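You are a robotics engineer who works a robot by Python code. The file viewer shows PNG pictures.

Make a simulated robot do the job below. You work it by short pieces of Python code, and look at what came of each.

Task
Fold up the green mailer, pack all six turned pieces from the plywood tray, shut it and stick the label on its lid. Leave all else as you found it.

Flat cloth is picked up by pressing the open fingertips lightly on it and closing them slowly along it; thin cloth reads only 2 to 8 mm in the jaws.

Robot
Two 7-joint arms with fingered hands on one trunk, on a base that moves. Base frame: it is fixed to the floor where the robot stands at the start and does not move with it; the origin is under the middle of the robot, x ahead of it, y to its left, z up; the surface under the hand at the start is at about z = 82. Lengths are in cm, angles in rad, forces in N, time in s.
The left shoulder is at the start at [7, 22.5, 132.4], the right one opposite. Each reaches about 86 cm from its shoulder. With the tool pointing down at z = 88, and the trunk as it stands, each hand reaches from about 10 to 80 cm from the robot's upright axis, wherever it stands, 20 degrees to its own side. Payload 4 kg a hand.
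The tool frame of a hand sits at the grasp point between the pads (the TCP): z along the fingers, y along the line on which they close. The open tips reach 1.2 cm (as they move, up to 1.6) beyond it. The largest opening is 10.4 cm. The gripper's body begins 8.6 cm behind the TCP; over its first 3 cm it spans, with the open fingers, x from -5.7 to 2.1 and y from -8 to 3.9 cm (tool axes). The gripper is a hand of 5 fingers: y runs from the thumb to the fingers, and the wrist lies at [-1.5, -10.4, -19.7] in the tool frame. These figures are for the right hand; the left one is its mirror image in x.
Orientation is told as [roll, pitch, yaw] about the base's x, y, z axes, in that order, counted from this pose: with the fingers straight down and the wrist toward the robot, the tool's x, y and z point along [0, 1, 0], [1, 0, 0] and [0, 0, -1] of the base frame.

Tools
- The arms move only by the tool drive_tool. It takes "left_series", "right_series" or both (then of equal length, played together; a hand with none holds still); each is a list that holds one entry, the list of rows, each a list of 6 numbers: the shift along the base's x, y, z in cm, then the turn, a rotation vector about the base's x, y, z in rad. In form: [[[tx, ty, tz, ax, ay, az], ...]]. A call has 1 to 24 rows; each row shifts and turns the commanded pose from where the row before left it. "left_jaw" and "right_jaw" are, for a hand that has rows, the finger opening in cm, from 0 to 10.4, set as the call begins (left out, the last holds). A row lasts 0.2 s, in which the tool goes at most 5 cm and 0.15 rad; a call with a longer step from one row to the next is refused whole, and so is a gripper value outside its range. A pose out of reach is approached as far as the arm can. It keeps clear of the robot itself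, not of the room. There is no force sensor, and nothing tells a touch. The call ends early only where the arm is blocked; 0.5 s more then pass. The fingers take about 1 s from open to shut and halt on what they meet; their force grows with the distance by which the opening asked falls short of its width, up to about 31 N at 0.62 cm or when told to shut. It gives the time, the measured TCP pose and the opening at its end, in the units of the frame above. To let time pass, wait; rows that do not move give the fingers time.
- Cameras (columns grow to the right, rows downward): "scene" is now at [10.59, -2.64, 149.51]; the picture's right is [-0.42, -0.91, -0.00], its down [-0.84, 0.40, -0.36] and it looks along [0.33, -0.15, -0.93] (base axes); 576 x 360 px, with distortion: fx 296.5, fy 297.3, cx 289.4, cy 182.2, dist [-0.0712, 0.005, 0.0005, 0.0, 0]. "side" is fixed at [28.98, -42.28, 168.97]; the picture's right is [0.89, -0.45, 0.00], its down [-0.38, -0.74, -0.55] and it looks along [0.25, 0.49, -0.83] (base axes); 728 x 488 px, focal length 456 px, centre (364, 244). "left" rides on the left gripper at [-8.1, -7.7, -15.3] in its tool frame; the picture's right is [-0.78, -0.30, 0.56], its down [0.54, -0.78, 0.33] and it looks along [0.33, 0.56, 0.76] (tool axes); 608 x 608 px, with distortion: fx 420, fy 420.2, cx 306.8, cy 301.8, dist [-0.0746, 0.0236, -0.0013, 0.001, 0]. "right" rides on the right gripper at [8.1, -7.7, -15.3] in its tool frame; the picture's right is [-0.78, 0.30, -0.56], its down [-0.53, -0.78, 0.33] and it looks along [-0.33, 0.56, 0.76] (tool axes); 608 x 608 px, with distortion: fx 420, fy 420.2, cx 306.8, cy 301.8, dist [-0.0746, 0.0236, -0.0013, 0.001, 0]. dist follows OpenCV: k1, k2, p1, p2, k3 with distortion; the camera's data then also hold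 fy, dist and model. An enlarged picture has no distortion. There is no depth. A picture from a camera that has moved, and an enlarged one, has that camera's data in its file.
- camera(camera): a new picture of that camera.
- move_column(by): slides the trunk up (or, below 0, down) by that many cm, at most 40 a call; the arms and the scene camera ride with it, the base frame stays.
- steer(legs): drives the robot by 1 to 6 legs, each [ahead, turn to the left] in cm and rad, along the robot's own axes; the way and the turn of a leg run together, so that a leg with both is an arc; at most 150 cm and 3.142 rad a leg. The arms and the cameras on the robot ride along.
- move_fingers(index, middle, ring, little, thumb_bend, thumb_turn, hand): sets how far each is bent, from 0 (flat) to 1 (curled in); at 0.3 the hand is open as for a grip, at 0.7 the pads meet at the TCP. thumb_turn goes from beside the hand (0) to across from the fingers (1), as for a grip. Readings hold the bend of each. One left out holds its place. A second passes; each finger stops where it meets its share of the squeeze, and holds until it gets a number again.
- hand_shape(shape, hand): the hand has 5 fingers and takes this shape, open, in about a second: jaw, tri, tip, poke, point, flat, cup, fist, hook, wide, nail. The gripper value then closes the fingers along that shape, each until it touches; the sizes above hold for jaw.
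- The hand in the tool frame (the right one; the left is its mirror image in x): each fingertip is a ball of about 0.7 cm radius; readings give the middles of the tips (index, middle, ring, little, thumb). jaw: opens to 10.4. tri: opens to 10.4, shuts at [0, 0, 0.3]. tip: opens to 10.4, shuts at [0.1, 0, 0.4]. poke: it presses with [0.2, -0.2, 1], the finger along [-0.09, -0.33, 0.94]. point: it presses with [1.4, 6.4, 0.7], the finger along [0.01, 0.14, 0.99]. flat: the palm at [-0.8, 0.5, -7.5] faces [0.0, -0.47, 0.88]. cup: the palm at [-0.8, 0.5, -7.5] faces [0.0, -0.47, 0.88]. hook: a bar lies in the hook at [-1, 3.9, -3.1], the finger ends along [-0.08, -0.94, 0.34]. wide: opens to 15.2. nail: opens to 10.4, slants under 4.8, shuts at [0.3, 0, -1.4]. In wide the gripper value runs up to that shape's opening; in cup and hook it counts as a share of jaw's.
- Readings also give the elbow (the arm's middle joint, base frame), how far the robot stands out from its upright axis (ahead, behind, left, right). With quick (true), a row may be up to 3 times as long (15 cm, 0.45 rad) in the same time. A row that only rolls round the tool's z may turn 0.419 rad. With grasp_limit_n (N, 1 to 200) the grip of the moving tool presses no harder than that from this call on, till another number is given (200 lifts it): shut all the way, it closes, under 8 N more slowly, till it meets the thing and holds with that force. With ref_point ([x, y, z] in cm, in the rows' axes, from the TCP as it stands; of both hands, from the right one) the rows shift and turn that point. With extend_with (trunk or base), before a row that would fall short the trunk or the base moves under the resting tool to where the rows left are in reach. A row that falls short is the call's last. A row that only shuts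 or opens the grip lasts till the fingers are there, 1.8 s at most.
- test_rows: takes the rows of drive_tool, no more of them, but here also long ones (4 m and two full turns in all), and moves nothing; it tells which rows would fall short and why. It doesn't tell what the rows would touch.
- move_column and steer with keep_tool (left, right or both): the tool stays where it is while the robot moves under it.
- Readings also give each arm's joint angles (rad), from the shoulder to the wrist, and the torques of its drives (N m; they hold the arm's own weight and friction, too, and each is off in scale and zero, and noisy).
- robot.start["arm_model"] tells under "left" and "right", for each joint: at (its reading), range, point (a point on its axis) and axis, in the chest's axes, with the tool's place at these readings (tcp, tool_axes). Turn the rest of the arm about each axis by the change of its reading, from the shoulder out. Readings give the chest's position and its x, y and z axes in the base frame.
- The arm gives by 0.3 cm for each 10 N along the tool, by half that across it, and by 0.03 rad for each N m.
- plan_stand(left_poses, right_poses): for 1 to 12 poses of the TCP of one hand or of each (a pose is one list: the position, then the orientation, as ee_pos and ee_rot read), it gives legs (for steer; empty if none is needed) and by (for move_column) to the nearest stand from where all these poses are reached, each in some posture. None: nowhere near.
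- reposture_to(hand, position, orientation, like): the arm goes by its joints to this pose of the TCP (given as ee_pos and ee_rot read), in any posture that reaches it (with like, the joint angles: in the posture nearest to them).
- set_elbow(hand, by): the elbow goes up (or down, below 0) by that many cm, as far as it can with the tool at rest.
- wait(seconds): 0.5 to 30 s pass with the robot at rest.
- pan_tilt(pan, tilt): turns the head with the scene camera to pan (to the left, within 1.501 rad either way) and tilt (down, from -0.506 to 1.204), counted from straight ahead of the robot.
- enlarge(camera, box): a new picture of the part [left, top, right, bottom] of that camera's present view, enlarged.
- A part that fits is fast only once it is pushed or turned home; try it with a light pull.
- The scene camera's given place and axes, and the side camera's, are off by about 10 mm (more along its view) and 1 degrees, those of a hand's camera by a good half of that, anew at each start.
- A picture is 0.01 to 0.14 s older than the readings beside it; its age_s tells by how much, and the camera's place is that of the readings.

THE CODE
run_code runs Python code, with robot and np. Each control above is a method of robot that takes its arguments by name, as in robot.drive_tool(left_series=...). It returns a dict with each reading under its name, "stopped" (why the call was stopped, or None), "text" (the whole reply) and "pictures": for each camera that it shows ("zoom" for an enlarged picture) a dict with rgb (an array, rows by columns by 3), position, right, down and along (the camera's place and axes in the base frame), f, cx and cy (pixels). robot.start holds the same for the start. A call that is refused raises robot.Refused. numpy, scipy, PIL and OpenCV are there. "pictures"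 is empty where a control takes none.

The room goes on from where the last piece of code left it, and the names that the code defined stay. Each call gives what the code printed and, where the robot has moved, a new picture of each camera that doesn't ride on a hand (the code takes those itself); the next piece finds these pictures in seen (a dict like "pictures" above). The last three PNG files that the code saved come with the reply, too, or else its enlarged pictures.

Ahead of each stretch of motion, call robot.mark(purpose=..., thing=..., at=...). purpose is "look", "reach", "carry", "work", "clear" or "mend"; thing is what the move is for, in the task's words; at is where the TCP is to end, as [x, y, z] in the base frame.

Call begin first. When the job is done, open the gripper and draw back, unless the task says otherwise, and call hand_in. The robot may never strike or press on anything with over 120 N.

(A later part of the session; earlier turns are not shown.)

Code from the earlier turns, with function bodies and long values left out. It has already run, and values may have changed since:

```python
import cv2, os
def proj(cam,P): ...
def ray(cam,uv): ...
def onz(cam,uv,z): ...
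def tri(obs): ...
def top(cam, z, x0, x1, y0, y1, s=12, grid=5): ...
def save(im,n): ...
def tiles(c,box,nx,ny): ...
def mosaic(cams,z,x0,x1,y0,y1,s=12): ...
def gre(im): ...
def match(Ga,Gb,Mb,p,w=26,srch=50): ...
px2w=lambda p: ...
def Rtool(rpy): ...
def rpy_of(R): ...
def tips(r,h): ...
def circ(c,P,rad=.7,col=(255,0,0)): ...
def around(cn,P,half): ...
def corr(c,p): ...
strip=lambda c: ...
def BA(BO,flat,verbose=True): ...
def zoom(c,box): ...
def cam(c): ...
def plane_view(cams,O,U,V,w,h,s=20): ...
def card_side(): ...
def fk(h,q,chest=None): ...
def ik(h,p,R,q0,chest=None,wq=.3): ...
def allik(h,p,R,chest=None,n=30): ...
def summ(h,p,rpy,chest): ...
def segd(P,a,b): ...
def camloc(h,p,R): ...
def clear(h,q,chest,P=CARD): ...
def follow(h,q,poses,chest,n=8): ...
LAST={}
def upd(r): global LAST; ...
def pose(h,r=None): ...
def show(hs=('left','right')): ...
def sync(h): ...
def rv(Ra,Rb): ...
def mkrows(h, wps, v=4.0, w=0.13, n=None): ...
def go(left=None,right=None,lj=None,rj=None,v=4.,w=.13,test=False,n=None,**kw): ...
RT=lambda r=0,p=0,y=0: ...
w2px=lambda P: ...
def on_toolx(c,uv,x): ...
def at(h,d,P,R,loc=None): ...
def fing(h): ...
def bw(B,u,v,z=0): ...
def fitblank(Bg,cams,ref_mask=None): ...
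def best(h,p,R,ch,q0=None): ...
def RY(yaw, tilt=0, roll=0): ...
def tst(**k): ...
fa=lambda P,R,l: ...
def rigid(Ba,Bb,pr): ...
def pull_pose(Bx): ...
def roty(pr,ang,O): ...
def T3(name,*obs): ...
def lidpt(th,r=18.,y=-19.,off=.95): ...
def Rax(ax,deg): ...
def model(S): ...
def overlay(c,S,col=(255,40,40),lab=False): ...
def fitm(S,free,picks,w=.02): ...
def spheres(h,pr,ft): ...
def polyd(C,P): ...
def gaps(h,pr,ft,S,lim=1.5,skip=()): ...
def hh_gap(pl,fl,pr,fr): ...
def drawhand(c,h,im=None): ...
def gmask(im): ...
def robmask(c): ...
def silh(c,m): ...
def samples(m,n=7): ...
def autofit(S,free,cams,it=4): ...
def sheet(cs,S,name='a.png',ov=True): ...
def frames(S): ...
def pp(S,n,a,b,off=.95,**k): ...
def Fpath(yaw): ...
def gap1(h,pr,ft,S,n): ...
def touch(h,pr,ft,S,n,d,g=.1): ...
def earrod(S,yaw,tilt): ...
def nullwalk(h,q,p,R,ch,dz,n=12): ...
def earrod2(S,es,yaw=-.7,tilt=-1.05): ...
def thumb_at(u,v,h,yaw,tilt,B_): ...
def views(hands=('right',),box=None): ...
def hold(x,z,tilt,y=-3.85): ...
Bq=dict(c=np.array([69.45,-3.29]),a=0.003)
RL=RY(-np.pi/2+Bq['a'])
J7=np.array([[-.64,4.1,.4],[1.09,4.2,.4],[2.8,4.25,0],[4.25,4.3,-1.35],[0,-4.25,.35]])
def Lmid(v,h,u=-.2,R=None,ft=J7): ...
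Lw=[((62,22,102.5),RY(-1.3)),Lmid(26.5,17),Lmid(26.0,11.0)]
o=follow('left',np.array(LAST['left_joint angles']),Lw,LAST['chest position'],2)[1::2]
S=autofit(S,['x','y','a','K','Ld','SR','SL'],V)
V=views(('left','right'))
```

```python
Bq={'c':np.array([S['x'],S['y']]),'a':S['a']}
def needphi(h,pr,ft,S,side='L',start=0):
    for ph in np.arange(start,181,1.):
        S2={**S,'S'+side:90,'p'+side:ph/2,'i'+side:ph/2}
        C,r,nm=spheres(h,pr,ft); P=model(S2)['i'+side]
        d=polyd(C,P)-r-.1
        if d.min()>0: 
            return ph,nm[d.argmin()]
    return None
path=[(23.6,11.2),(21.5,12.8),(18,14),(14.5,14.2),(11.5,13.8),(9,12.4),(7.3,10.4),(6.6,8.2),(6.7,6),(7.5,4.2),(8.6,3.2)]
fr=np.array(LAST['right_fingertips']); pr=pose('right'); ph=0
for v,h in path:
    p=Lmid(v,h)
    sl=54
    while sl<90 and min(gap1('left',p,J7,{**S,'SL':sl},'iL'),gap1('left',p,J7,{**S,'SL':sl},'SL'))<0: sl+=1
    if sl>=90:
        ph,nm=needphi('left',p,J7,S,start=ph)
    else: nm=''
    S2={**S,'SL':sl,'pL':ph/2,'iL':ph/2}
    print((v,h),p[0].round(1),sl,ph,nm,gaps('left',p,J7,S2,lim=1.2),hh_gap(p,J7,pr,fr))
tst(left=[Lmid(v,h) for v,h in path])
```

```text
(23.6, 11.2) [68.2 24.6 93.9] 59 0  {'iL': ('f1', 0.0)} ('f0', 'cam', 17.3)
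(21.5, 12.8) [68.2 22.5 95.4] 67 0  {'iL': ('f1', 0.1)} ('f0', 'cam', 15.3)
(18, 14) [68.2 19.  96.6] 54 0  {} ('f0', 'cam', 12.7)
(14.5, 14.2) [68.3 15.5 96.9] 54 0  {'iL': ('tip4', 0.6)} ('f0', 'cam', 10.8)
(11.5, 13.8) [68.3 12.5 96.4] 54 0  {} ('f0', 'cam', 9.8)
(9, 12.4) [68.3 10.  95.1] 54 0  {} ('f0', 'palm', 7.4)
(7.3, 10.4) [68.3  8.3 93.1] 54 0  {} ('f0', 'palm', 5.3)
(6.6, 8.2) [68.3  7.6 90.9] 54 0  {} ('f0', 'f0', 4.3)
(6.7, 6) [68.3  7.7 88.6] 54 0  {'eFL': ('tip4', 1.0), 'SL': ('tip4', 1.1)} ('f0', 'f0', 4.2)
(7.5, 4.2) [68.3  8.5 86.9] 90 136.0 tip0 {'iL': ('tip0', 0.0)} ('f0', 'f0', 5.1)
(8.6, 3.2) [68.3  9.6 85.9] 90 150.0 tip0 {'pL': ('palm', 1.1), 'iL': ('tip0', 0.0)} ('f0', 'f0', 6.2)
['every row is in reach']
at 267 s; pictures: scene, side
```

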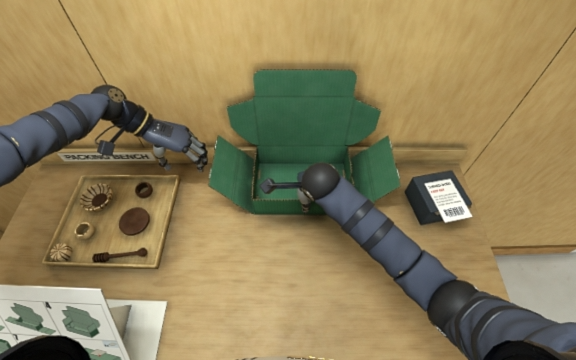

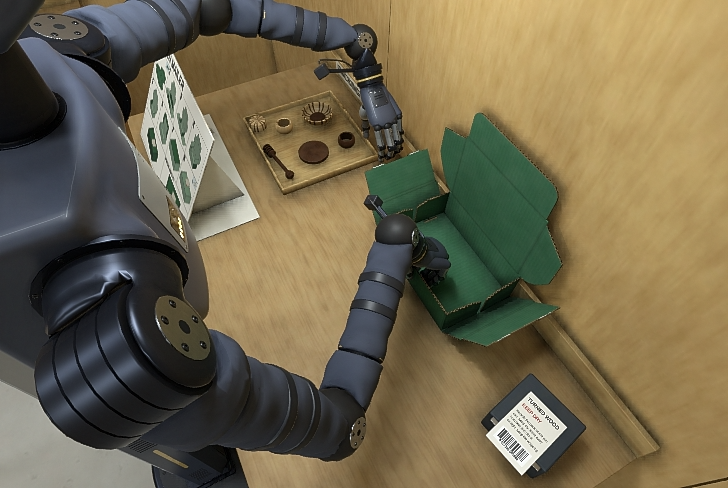

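```python
def simroll(h,PF,path,ft,S,side,other):
    sl=S['S'+side]; ph=0; P=np.array(path)
    for i in range(len(P)-1):
        for t in np.linspace(0,1,9)[1:]:
            v,hh=P[i]+(P[i+1]-P[i])*t; p=PF(v,hh); C,r,nm=spheres(h,p,ft)
            while ph<180:
                S2={**S,'S'+side:sl,'p'+side:ph/2,'i'+side:ph/2}
                d=polyd(C,model(S2)['i'+side])-r-.1
                if d.min()>0: break
                if sl<90: sl=min(90,sl+1)
                else: ph+=1
        print((round(v,1),round(hh,1)),p[0].round(1),round(sl),ph,gaps(h,p,ft,S2,lim=1.2),other(p))
simroll('left',Lmid,[(26,11)]+path,J7,S,'L',lambda p:hh_gap(p,J7,pr,fr))
```

```text
(np.float64(23.6), np.float64(11.2)) [68.2 24.6 93.9] 59 0 {'iL': ('f1', 0.1)} ('f0', 'cam', 17.3)
(np.float64(21.5), np.float64(12.8)) [68.2 22.5 95.4] 67 0 {'iL': ('f1', 0.1)} ('f0', 'cam', 15.3)
(np.float64(18.0), np.float64(14.0)) [68.2 19.  96.6] 80 0 {'iL': ('f1', 0.1)} ('f0', 'cam', 12.7)
(np.float64(14.5), np.float64(14.2)) [68.3 15.5 96.9] 90 5 {'iL': ('f1', 0.0)} ('f0', 'cam', 10.8)
(np.float64(11.5), np.float64(13.8)) [68.3 12.5 96.4] 90 28 {'iL': ('f1', 0.1)} ('f0', 'cam', 9.8)
(np.float64(9.0), np.float64(12.4)) [68.3 10.  95.1] 90 52 {'iL': ('tip1', 0.0)} ('f0', 'palm', 7.4)
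(np.float64(7.3), np.float64(10.4)) [68.3  8.3 93.1] 90 77 {'iL': ('tip1', 0.0)} ('f0', 'palm', 5.3)
(np.float64(6.6), np.float64(8.2)) [68.3  7.6 90.9] 90 99 {'iL': ('tip0', 0.1)} ('f0', 'f0', 4.3)
(np.float64(6.7), np.float64(6.0)) [68.3  7.7 88.6] 90 119 {'eFL': ('tip4', 1.0), 'iL': ('tip0', 0.1)} ('f0', 'f0', 4.2)
(np.float64(7.5), np.float64(4.2)) [68.3  8.5 86.9] 90 136 {'iL': ('tip0', 0.0)} ('f0', 'f0', 5.1)
(np.float64(8.6), np.float64(3.2)) [68.3  9.6 85.9] 90 150 {'pL': ('palm', 1.1), 'iL': ('tip0', 0.0)} ('f0', 'f0', 6.2)
at 267 s; pictures: none, as the robot has not moved
```

```python
robot.mark(purpose='work',thing='left side wall of the green mailer',at=Lmid(7.3,10.4)[0].tolist())
go(left=[Lmid(v,h) for v,h in path[:7]],v=1.5)
show()
V=views(('left','right'))
S1={**S,'SL':90,'pL':38,'iL':38,'eFL':90,'eKL':90}
sheet(V,S1,ov=False)
```

```text
left at [68.36  8.23 93.26] [-0.   -0.   -1.57] err [ 0.06 -0.02  0.21] [-0.  0. -0.] w 7.01
left [68.36, 8.23, 93.26] [-0.004, -0.004, -1.568] w 7.01 jaw elbow [46.88, 36.77, 122.69] q [ 1.25  0.51 -1.65  1.2   2.   -0.89 -1.14]
right [61.93, -3.86, 85.88] [0.003, 0.147, 0.06] w 0.02 jaw elbow [32.6, -27.52, 102.86] q [ 0.4   0.19 -0.79  1.62  0.08 -1.39  0.74]
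chest [11.51, 0.01, 132.38] card clearance 12.0 t 270.5
at 270 s; pictures: scene, side, a.png, h_a.png
```

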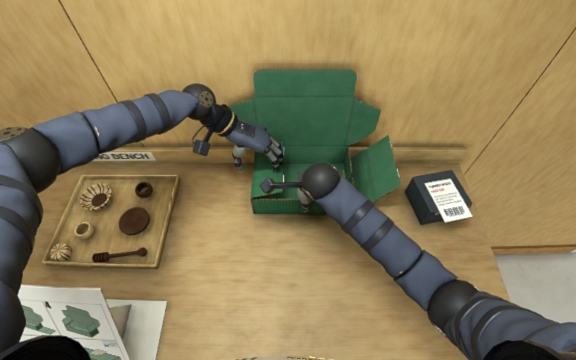

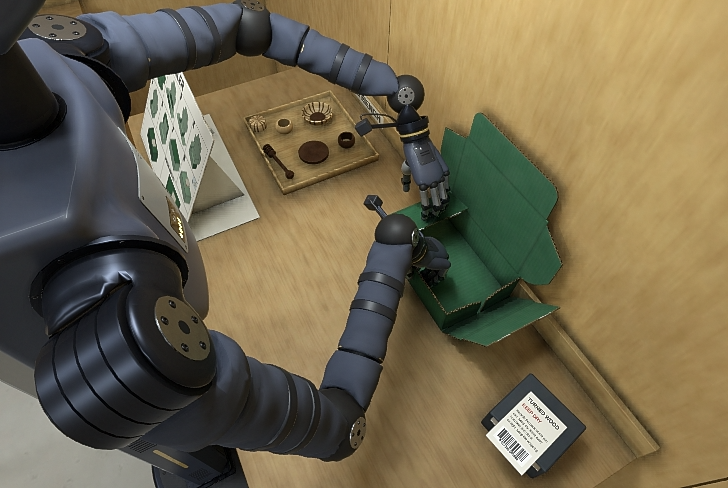

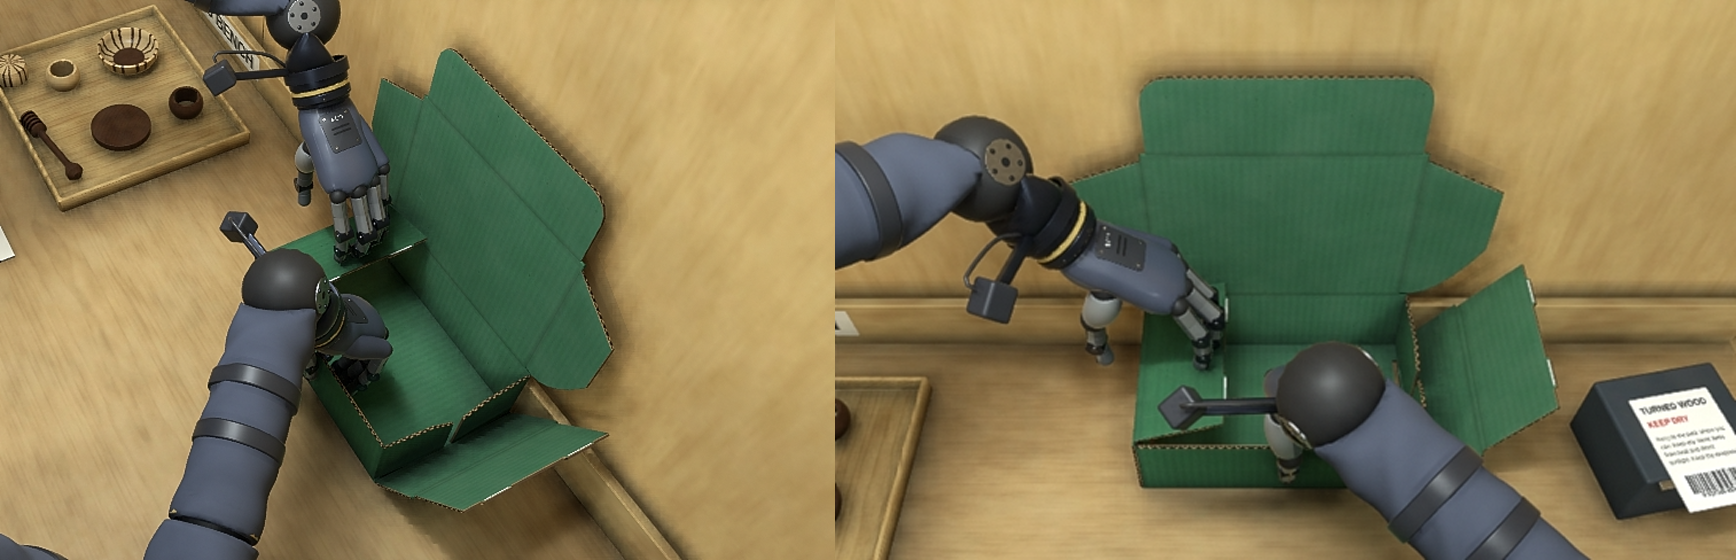

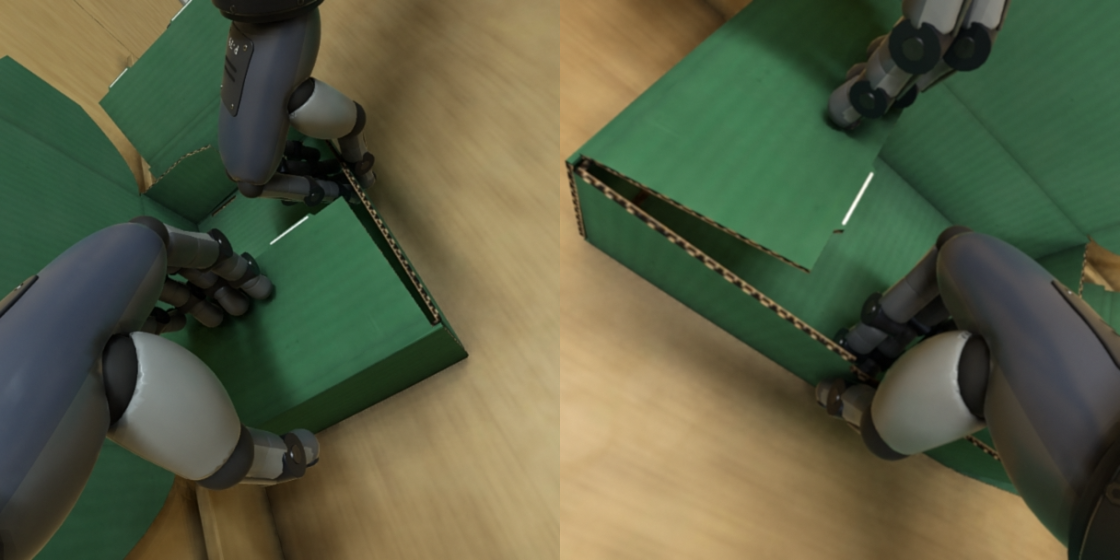

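```python
def JW(w,h='left'):
    f=J7.copy(); f[:4,1]+=(w-7)/2; f[4,1]-=(w-7)/2
    if h=='right': f[:,0]*=-1
    return f
robot.mark(purpose='work',thing='left inner wall of the green mailer',at=Lmid(8.0,3.6,ft=JW(4.5))[0].tolist())
ok=go(left=[Lmid(v,h,ft=JW(6)) for v,h in [(6.6,8.2),(6.7,6.0)]],lj=6,v=1.2)
if ok: go(left=[Lmid(v,h,ft=JW(4.5)) for v,h in [(7.5,4.6),(8.0,3.6)]],lj=4.5,v=1.2)
print(LAST['text'][:600])
show()
V=views(('left','right'))
sheet(V,S1,ov=False)
```

```text
left at [68.26  6.95 88.89] [-0.   -0.   -1.57] err [-0.04 -0.2   0.24] [-0.  0. -0.] w 6.29
left at [68.39  7.59 86.45] [-0.01 -0.01 -1.57] err [ 0.09 -0.11  0.2 ] [-0.01  0.01 -0.  ] w 4.33
clock: 273.0
left_ee_pos: [68.39, 7.59, 86.45]
left_ee_rot: [-0.006, -0.005, -1.568]
left_width: 4.33
left_shape: jaw
left_bend: [0.53, 0.53, 0.56, 0.56, 0.54, 1.0]
left_fingertips: [[-0.67, 2.81, 0.38], [1.07, 3.01, 0.4], [2.71, 2.6, -0.04], [4.24, 2.73, -1.19], [0.0, -2.93, 0.31]]
left_joint angles: [1.129, 0.422, -1.637, 1.026, 2.026, -0.848, -1.285]
left_joint torques: [15.99, 2.27, 4.89, 1.25, 0.16, 0.51, -0.06]
left_elbow: [46.61, 34.03, 118.64]
right_ee_pos: [61.92, -3.83, 85.87]
right_ee_rot: [0.003, 0.147, 0.06]
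right_width: 0.02
right_shape: jaw
right_bend: [0.72, 0.73, 0.73, 0.72, 0
left [68.39, 7.59, 86.45] [-0.006, -0.005, -1.568] w 4.33 jaw elbow [46.61, 34.03, 118.64] q [ 1.13  0.42 -1.64  1.03  2.03 -0.85 -1.28]
right [61.92, -3.83, 85.87] [0.003, 0.147, 0.06] w 0.02 jaw elbow [32.49, -27.06, 102.41] q [ 0.4   0.19 -0.79  1.62  0.08 -1.39  0.74]
chest [11.6, -0.11, 132.19] card clearance 9.1 t 273.0
at 274 s; pictures: scene, side, a.png, h_a.png
```

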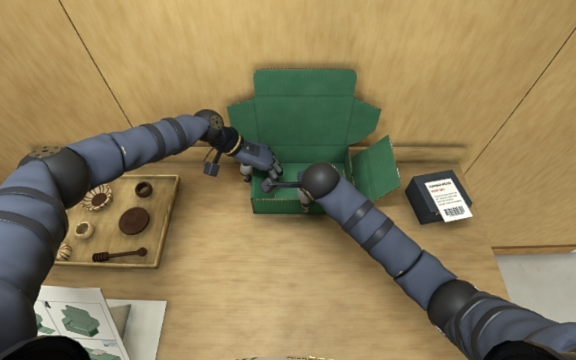

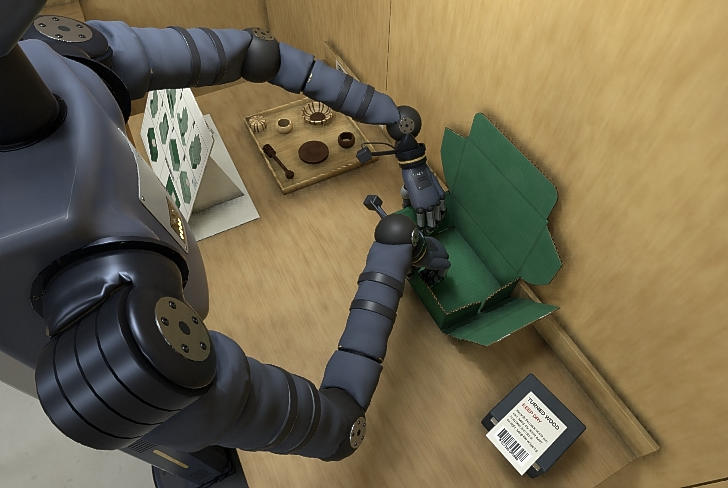

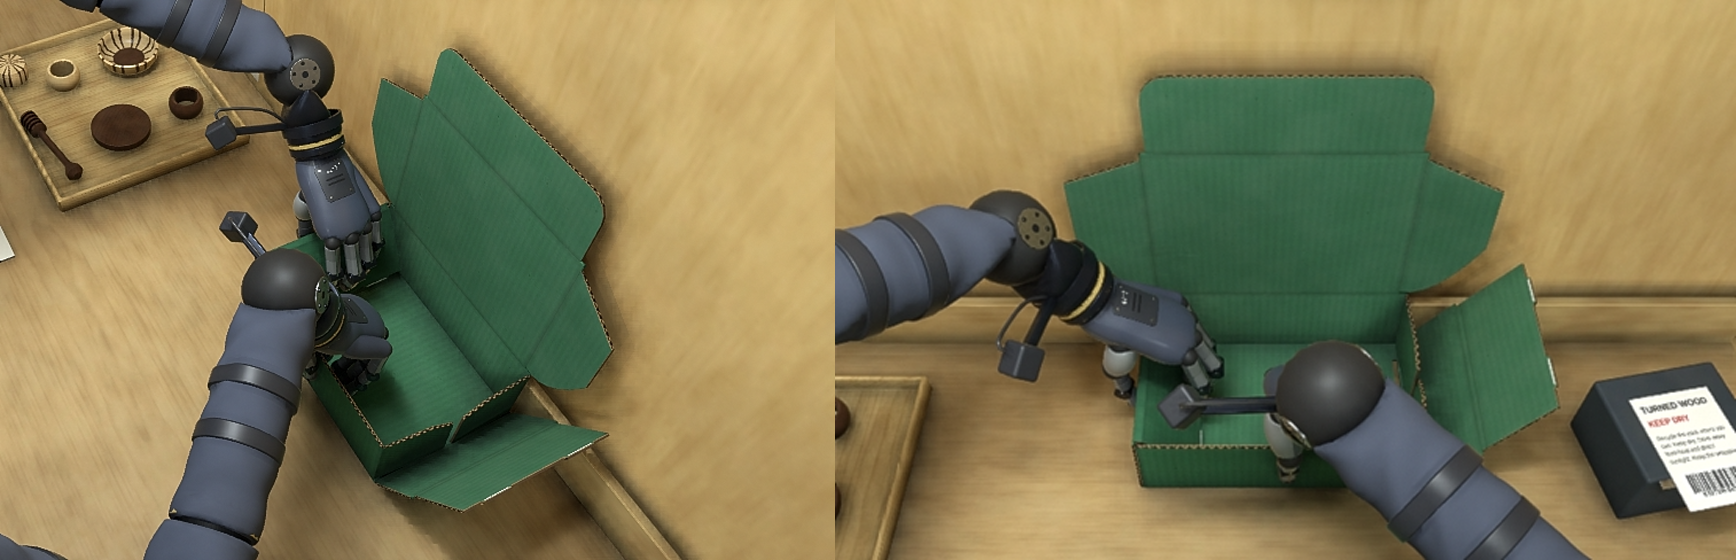

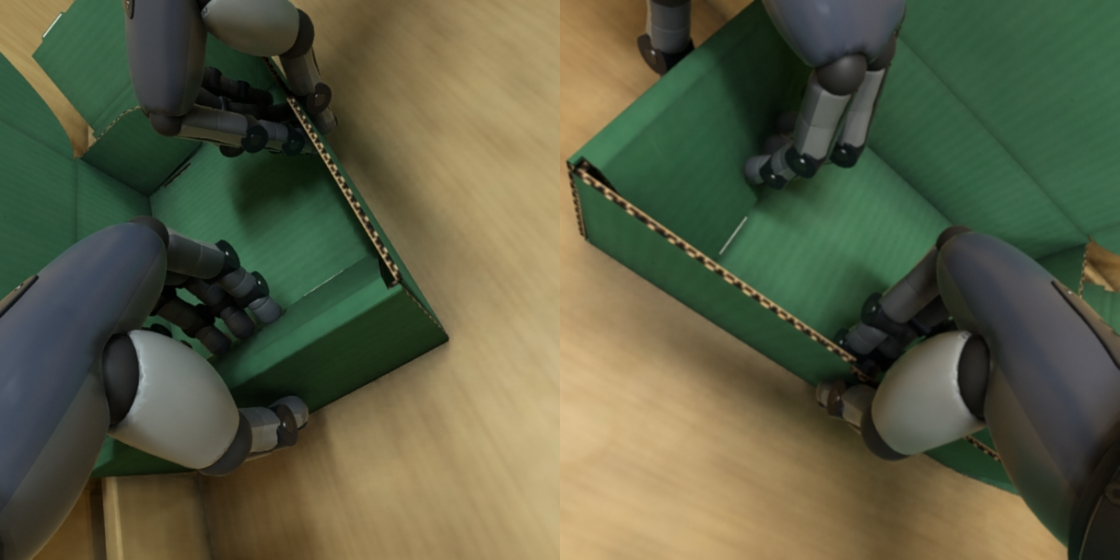

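```python
pz=lambda v,h,u=-1.3:(bw(Bq,u,v,h),RL)
robot.mark(purpose='work',thing='left inner wall of the green mailer',at=pz(12.7,3.0)[0].tolist())
ok=go(left=[pz(12.0,3.2)],lj=2.5,n=3); t1=LAST['text']
if ok: go(left=[pz(12.7,3.0)],lj=0,n=4,grasp_limit_n=20)
import re
def extra(t): return [l for l in t.split('\n') if not re.match(r'(left|right|chest|clock|base|head|robot|column|trunk)',l)]
print(extra(t1),extra(LAST['text']))
print(LAST['text'])
V=views(('left','right'))
sheet(V,S1,ov=False)
```

```text
left at [68.43  8.86 85.85] [-0.   -0.   -1.56] err [0.15 0.11 0.4 ] [-0.  0.  0.] w 2.78
left at [68.39  9.01 85.82] [-0.   -0.01 -1.57] err [ 0.11 -0.44  0.57] [-0.01  0.    0.  ] w 2.27
['stands out: [63.2, 27.0, 41.5, 34.5]'] ['stands out: [63.1, 27.0, 41.6, 34.5]']
clock: 275.7
left_ee_pos: [68.39, 9.01, 85.82]
left_ee_rot: [-0.001, -0.009, -1.567]
left_width: 2.27
left_shape: jaw
left_bend: [0.62, 0.62, 0.63, 0.65, 0.62, 1.0]
left_fingertips: [[-0.57, 1.83, 0.36], [1.13, 1.78, 0.32], [2.76, 1.81, -0.01], [4.16, 1.69, -1.21], [-0.05, -1.46, 0.08]]
left_joint angles: [1.11, 0.442, -1.618, 1.014, 2.033, -0.857, -1.328]
left_joint torques: [12.68, 6.65, 2.59, -2.06, -1.52, -0.12, -0.15]
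left_elbow: [46.3, 34.88, 118.59]
right_ee_pos: [61.91, -3.84, 85.88]
right_ee_rot: [0.005, 0.146, 0.06]
right_width: 0.02
right_shape: jaw
right_bend: [0.72, 0.73, 0.73, 0.72, 0.62, 1.0]
right_fingertips: [[0.58, -0.47, 0.11], [-1.04, -0.49, 0.18], [-2.66, -0.52, -0.17], [-4.21, 0.19, -1.15], [0.04, -1.59, 0.21]]
right_joint angles: [0.396, 0.187, -0.785, 1.616, 0.084, -1.389, 0.737]
right_joint torques: [10.77, -0.66, 2.27, 3.59, -0.85, 0.25, -0.12]
right_elbow: [32.49, -27.06, 102.41]
left joints allow a turn about the tool's z of: [0.698, -0.349]
trunk travel left (down, up): [-81.9, 12.1]
robot x, y, heading: [12.04, -0.18, -0.003]
stands out: [63.1, 27.0, 41.6, 34.5]
chest position: [11.58, -0.01, 132.19]
chest axes: [[1.0, -0.0014, 0.0014], [0.0014, 1.0, 0.0005], [-0.0014, -0.0005, 1.0]]
head pan, tilt: [0.002, 0.979]
at 276 s; pictures: scene, side, a.png, h_a.png
```

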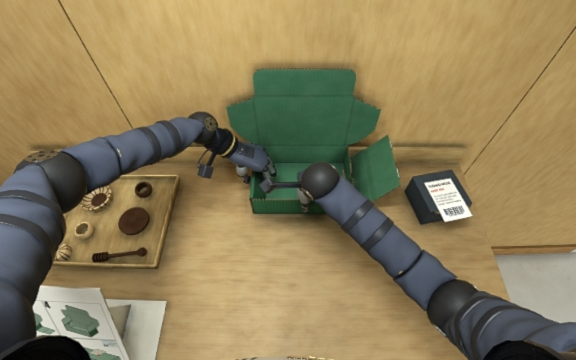

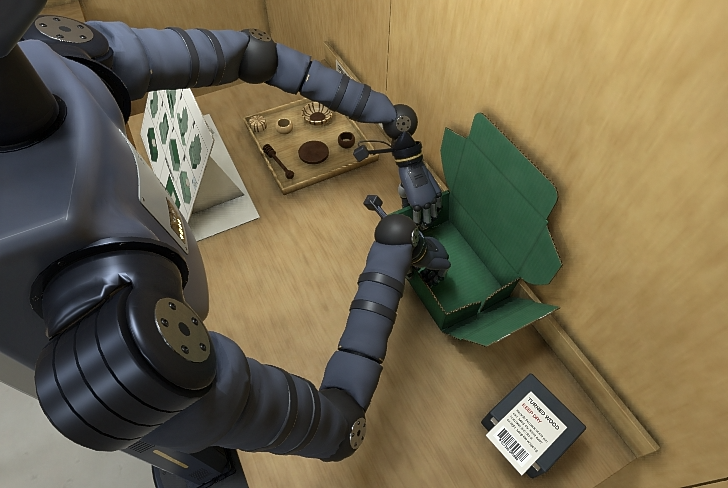

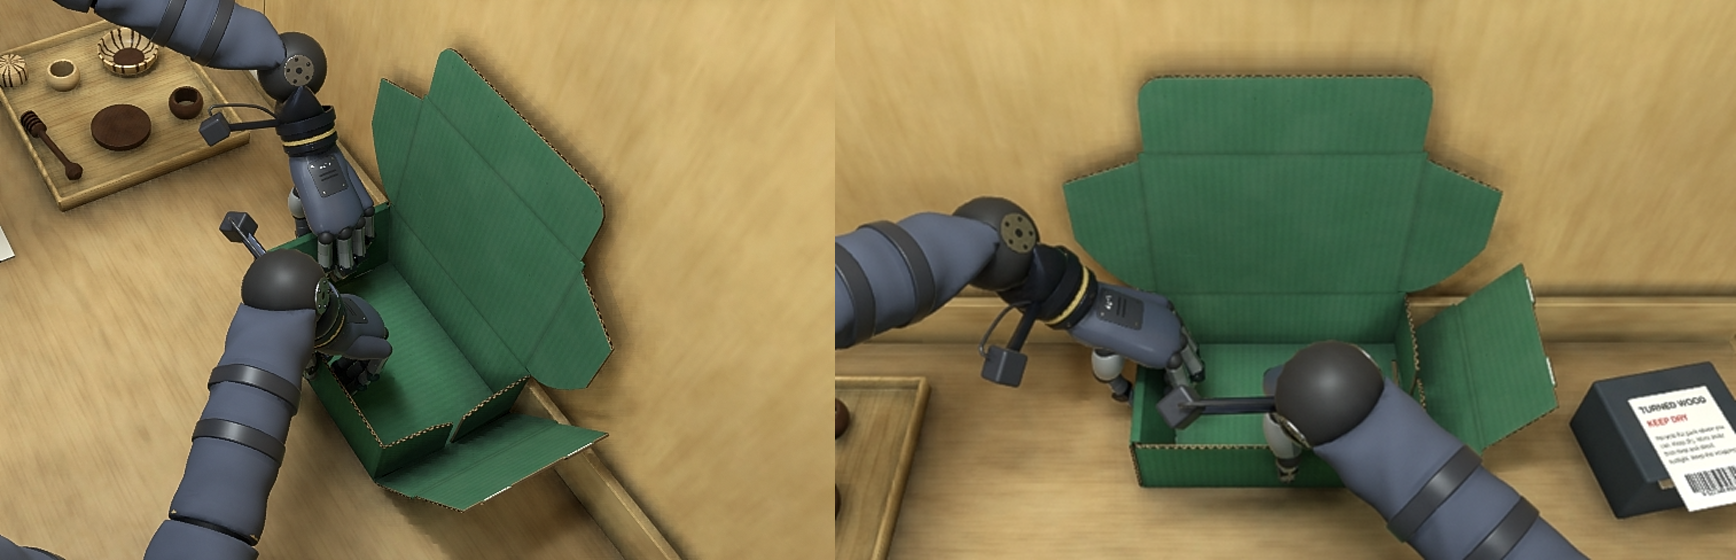

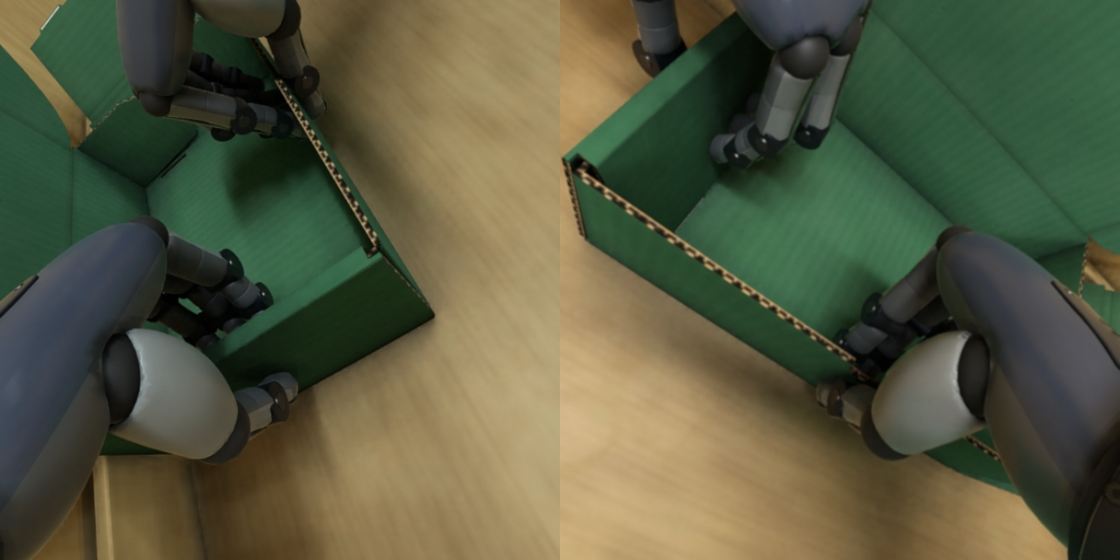

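```python
zr=zoom('right',[0,100,260,360]); zl=zoom('left',[250,200,510,460])
save(np.hstack([cv2.resize(zr['rgb'],(800,800)),cv2.resize(zl['rgb'],(800,800))]),'a.png')
c=cam('scene'); u=proj(c,np.array([bw(Bq,0,12,4)]))[0]; zs=zoom('scene',[u[0]-30,u[1]-30,u[0]+30,u[1]+30])
c=cam('side'); u=proj(c,np.array([bw(Bq,2,12,4)]))[0]; zd=zoom('side',[u[0]-40,u[1]-40,u[0]+40,u[1]+40])
save(np.hstack([cv2.resize(zs['rgb'],(800,800)),cv2.resize(zd['rgb'],(800,800))]),'b.png')
print(zr['rgb'].shape,zl['rgb'].shape,zs['rgb'].shape,zd['rgb'].shape)
print(tips(LAST,'left')-bw(Bq,0,0,0))
print(gaps('left',pose('left'),np.array(LAST['left_fingertips']),{**S,'SL':90,'pL':90,'iL':75},lim=2))
```

```text
(608, 608, 3) (608, 608, 3) (358, 576, 3) (488, 728, 3)
[[-1.81 10.42  3.23]
 [-0.11 10.47  3.26]
 [ 1.52 10.45  3.59]
 [ 2.92 10.59  4.79]
 [-1.3  13.71  3.48]]
{'eFL': ('tip4', -0.4), 'eKL': ('tip4', 1.0), 'SL': ('tip4', -0.2), 'pL': ('palm', 1.3), 'iL': ('tip1', -0.1)}
at 276 s; pictures: a.png, b.png
```

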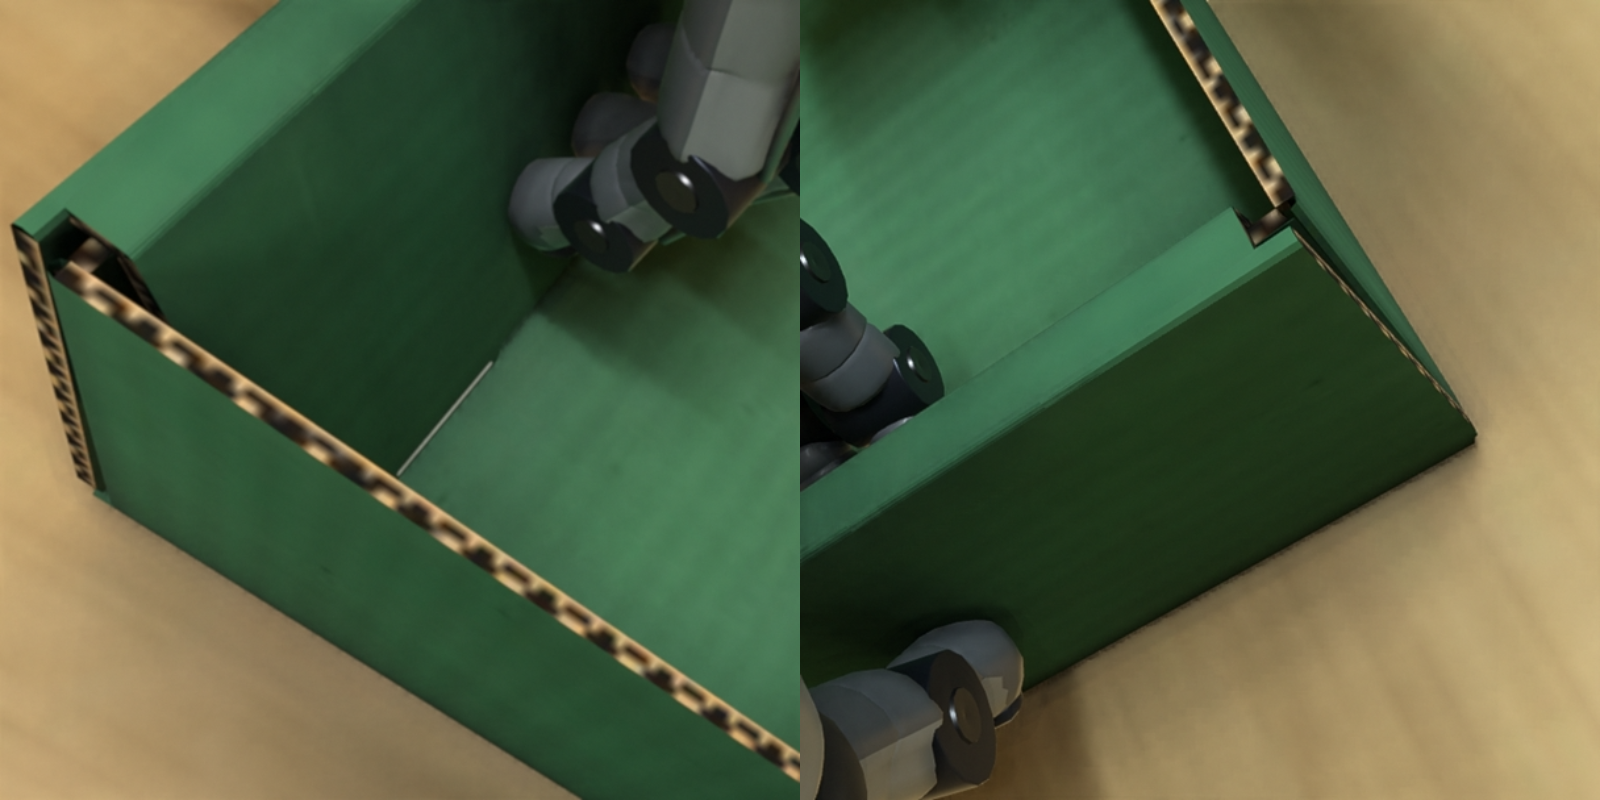

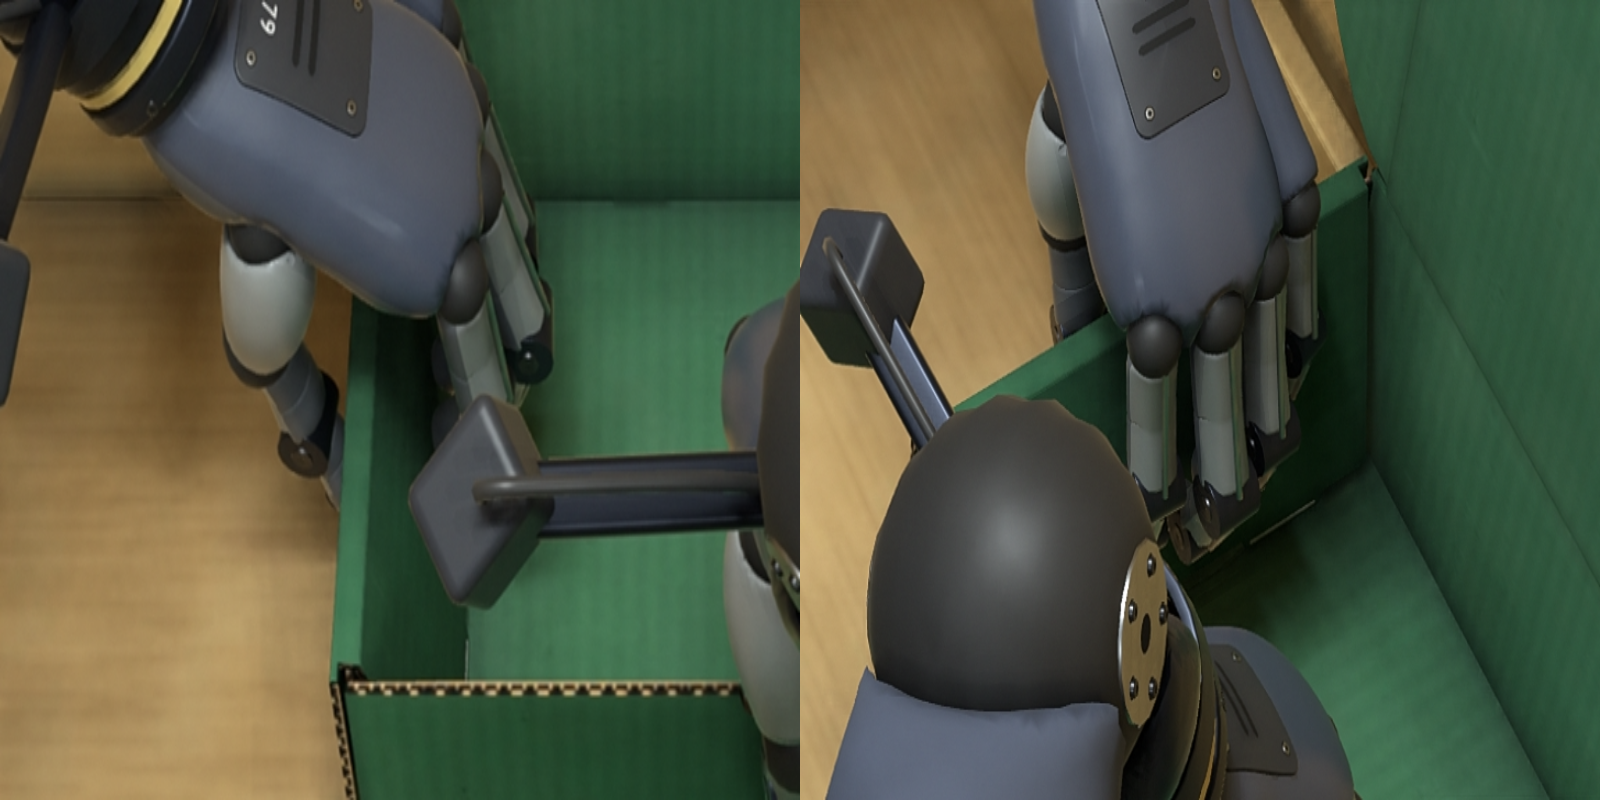

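```python
for uv in [(398,475),(492,362)]:
    print(onz(zr,np.array(uv)*608/800,82.3)-bw(Bq,0,0,0))
tg=(bw(Bq,-1.3,12.6,3.9),RY(-np.pi/2,.08))
robot.mark(purpose='work',thing='left inner wall of the green mailer',at=tg[0].tolist())
go(left=[tg],lj=0,n=5,grasp_limit_n=200)
print(extra(LAST['text']), LAST['left_fingertips'])
print(tips(LAST,'left')-bw(Bq,0,0,0))
zr=zoom('right',[0,100,260,360]); zl=zoom('left',[250,200,510,460])
save(np.hstack([cv2.resize(zr['rgb'],(800,800)),cv2.resize(zl['rgb'],(800,800))]),'a.png')
```

```text
[-5.91  9.85  0.05]
[-3.17  9.86  0.05]
left at [68.29  9.48 85.94] [-0.   -0.07 -1.57] err [ 0.01  0.13 -0.21] [ 0.01  0.   -0.  ] w 1.1
['stands out: [62.9, 27.0, 42.3, 34.5]'] [[-0.66, 0.94, 0.29], [1.19, 0.92, 0.28], [2.69, 1.11, -0.09], [4.33, 1.1, -1.19], [0.02, -0.89, 0.14]]
[[-2.01 11.77  3.47]
 [-0.16 11.78  3.48]
 [ 1.34 11.61  3.86]
 [ 2.98 11.7   4.95]
 [-1.32 13.6   3.48]]
at 277 s; pictures: scene, side, a.png
```

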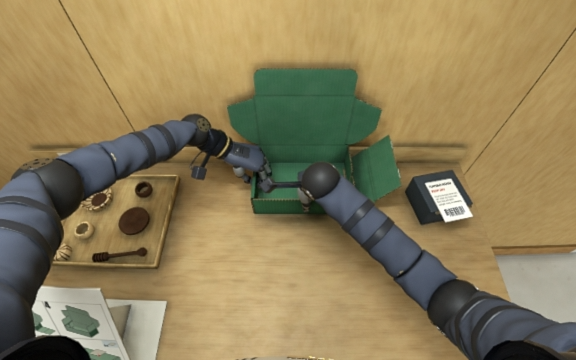

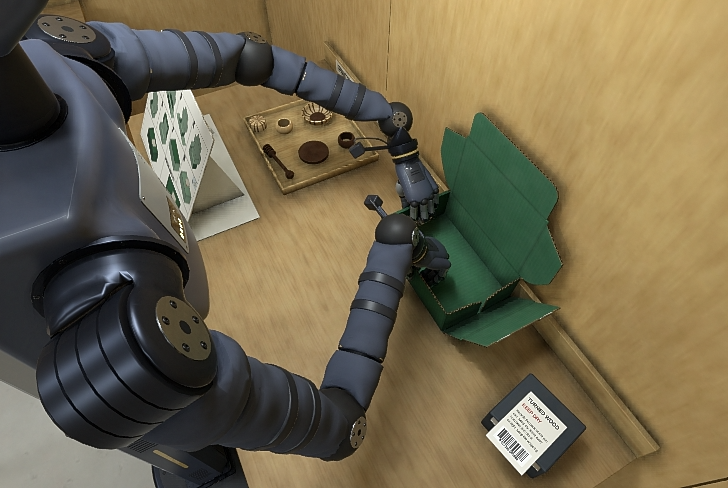

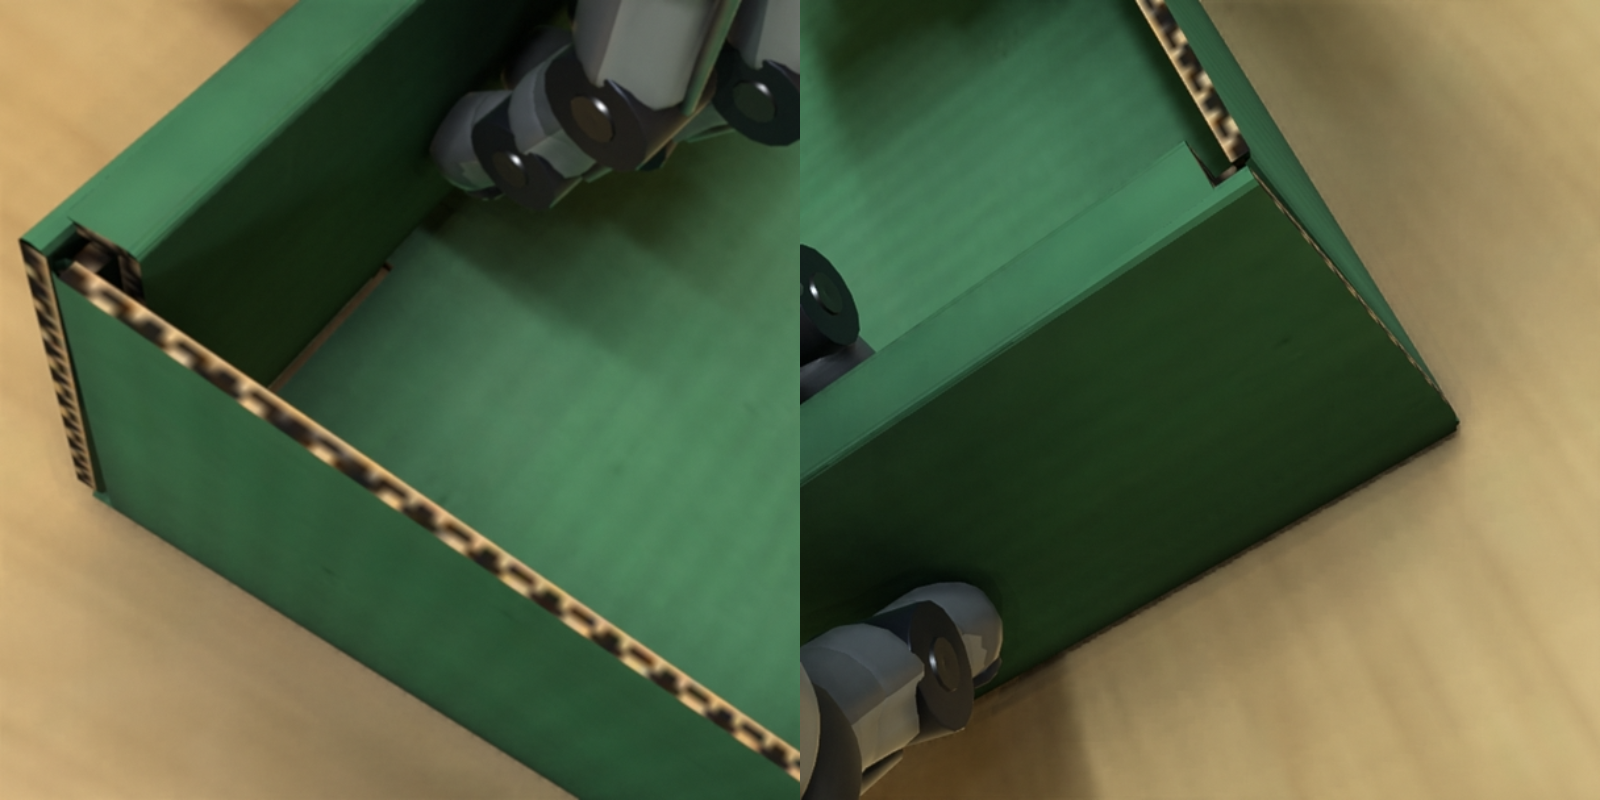

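```python
print('click' in LAST['text'].lower(), list(LAST.keys()))
tg=(bw(Bq,-1.3,12.7,3.0),RY(-np.pi/2,-.02))
robot.mark(purpose='work',thing='left inner wall of the green mailer',at=tg[0].tolist())
go(left=[tg],n=4)
print('click' in LAST['text'].lower(),extra(LAST['text']), LAST['left_fingertips'])
print(tips(LAST,'left')-bw(Bq,0,0,0))
zr2=zoom('right',[0,100,260,360]); zr3=zoom('right',[60,150,180,270])
save(np.hstack([cv2.resize(zr2['rgb'],(800,800)),cv2.resize(zr3['rgb'],(800,800))]),'a.png')
c=cam('side'); u=proj(c,np.array([bw(Bq,4.5,12,1)]))[0]; zd=zoom('side',[u[0]-30,u[1]-25,u[0]+30,u[1]+15]); save(zd['rgb'],'b.png')
```

```text
False ['stopped', 'text', 'clock', 'left_ee_pos', 'left_ee_rot', 'left_width', 'left_shape', 'left_bend', 'left_fingertips', 'left_joint angles', 'left_joint torques', 'left_elbow', 'right_ee_pos', 'right_ee_rot', 'right_width', 'right_shape', 'right_bend', 'right_fingertips', 'right_joint angles', 'right_joint torques', 'right_elbow', "left joints allow a turn about the tool's z of", 'trunk travel left (down, up)', 'robot x, y, heading', 'stands out', 'chest position', 'chest axes', 'head pan, tilt', 'pictures']
left at [68.3   9.39 85.85] [ 0.    0.01 -1.57] err [ 0.02 -0.06  0.6 ] [-0.01 -0.   -0.  ] w 0.98
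False ['stands out: [63.1, 27.0, 41.7, 34.5]'] [[-0.51, 0.85, 0.26], [1.05, 0.9, 0.16], [2.73, 0.97, -0.13], [4.21, 1.01, -1.16], [0.02, -0.89, 0.14]]
[[-1.85 11.79  3.33]
 [-0.29 11.73  3.43]
 [ 1.39 11.65  3.72]
 [ 2.87 11.59  4.75]
 [-1.31 13.52  3.47]]
at 278 s; pictures: scene, side, a.png, b.png
```

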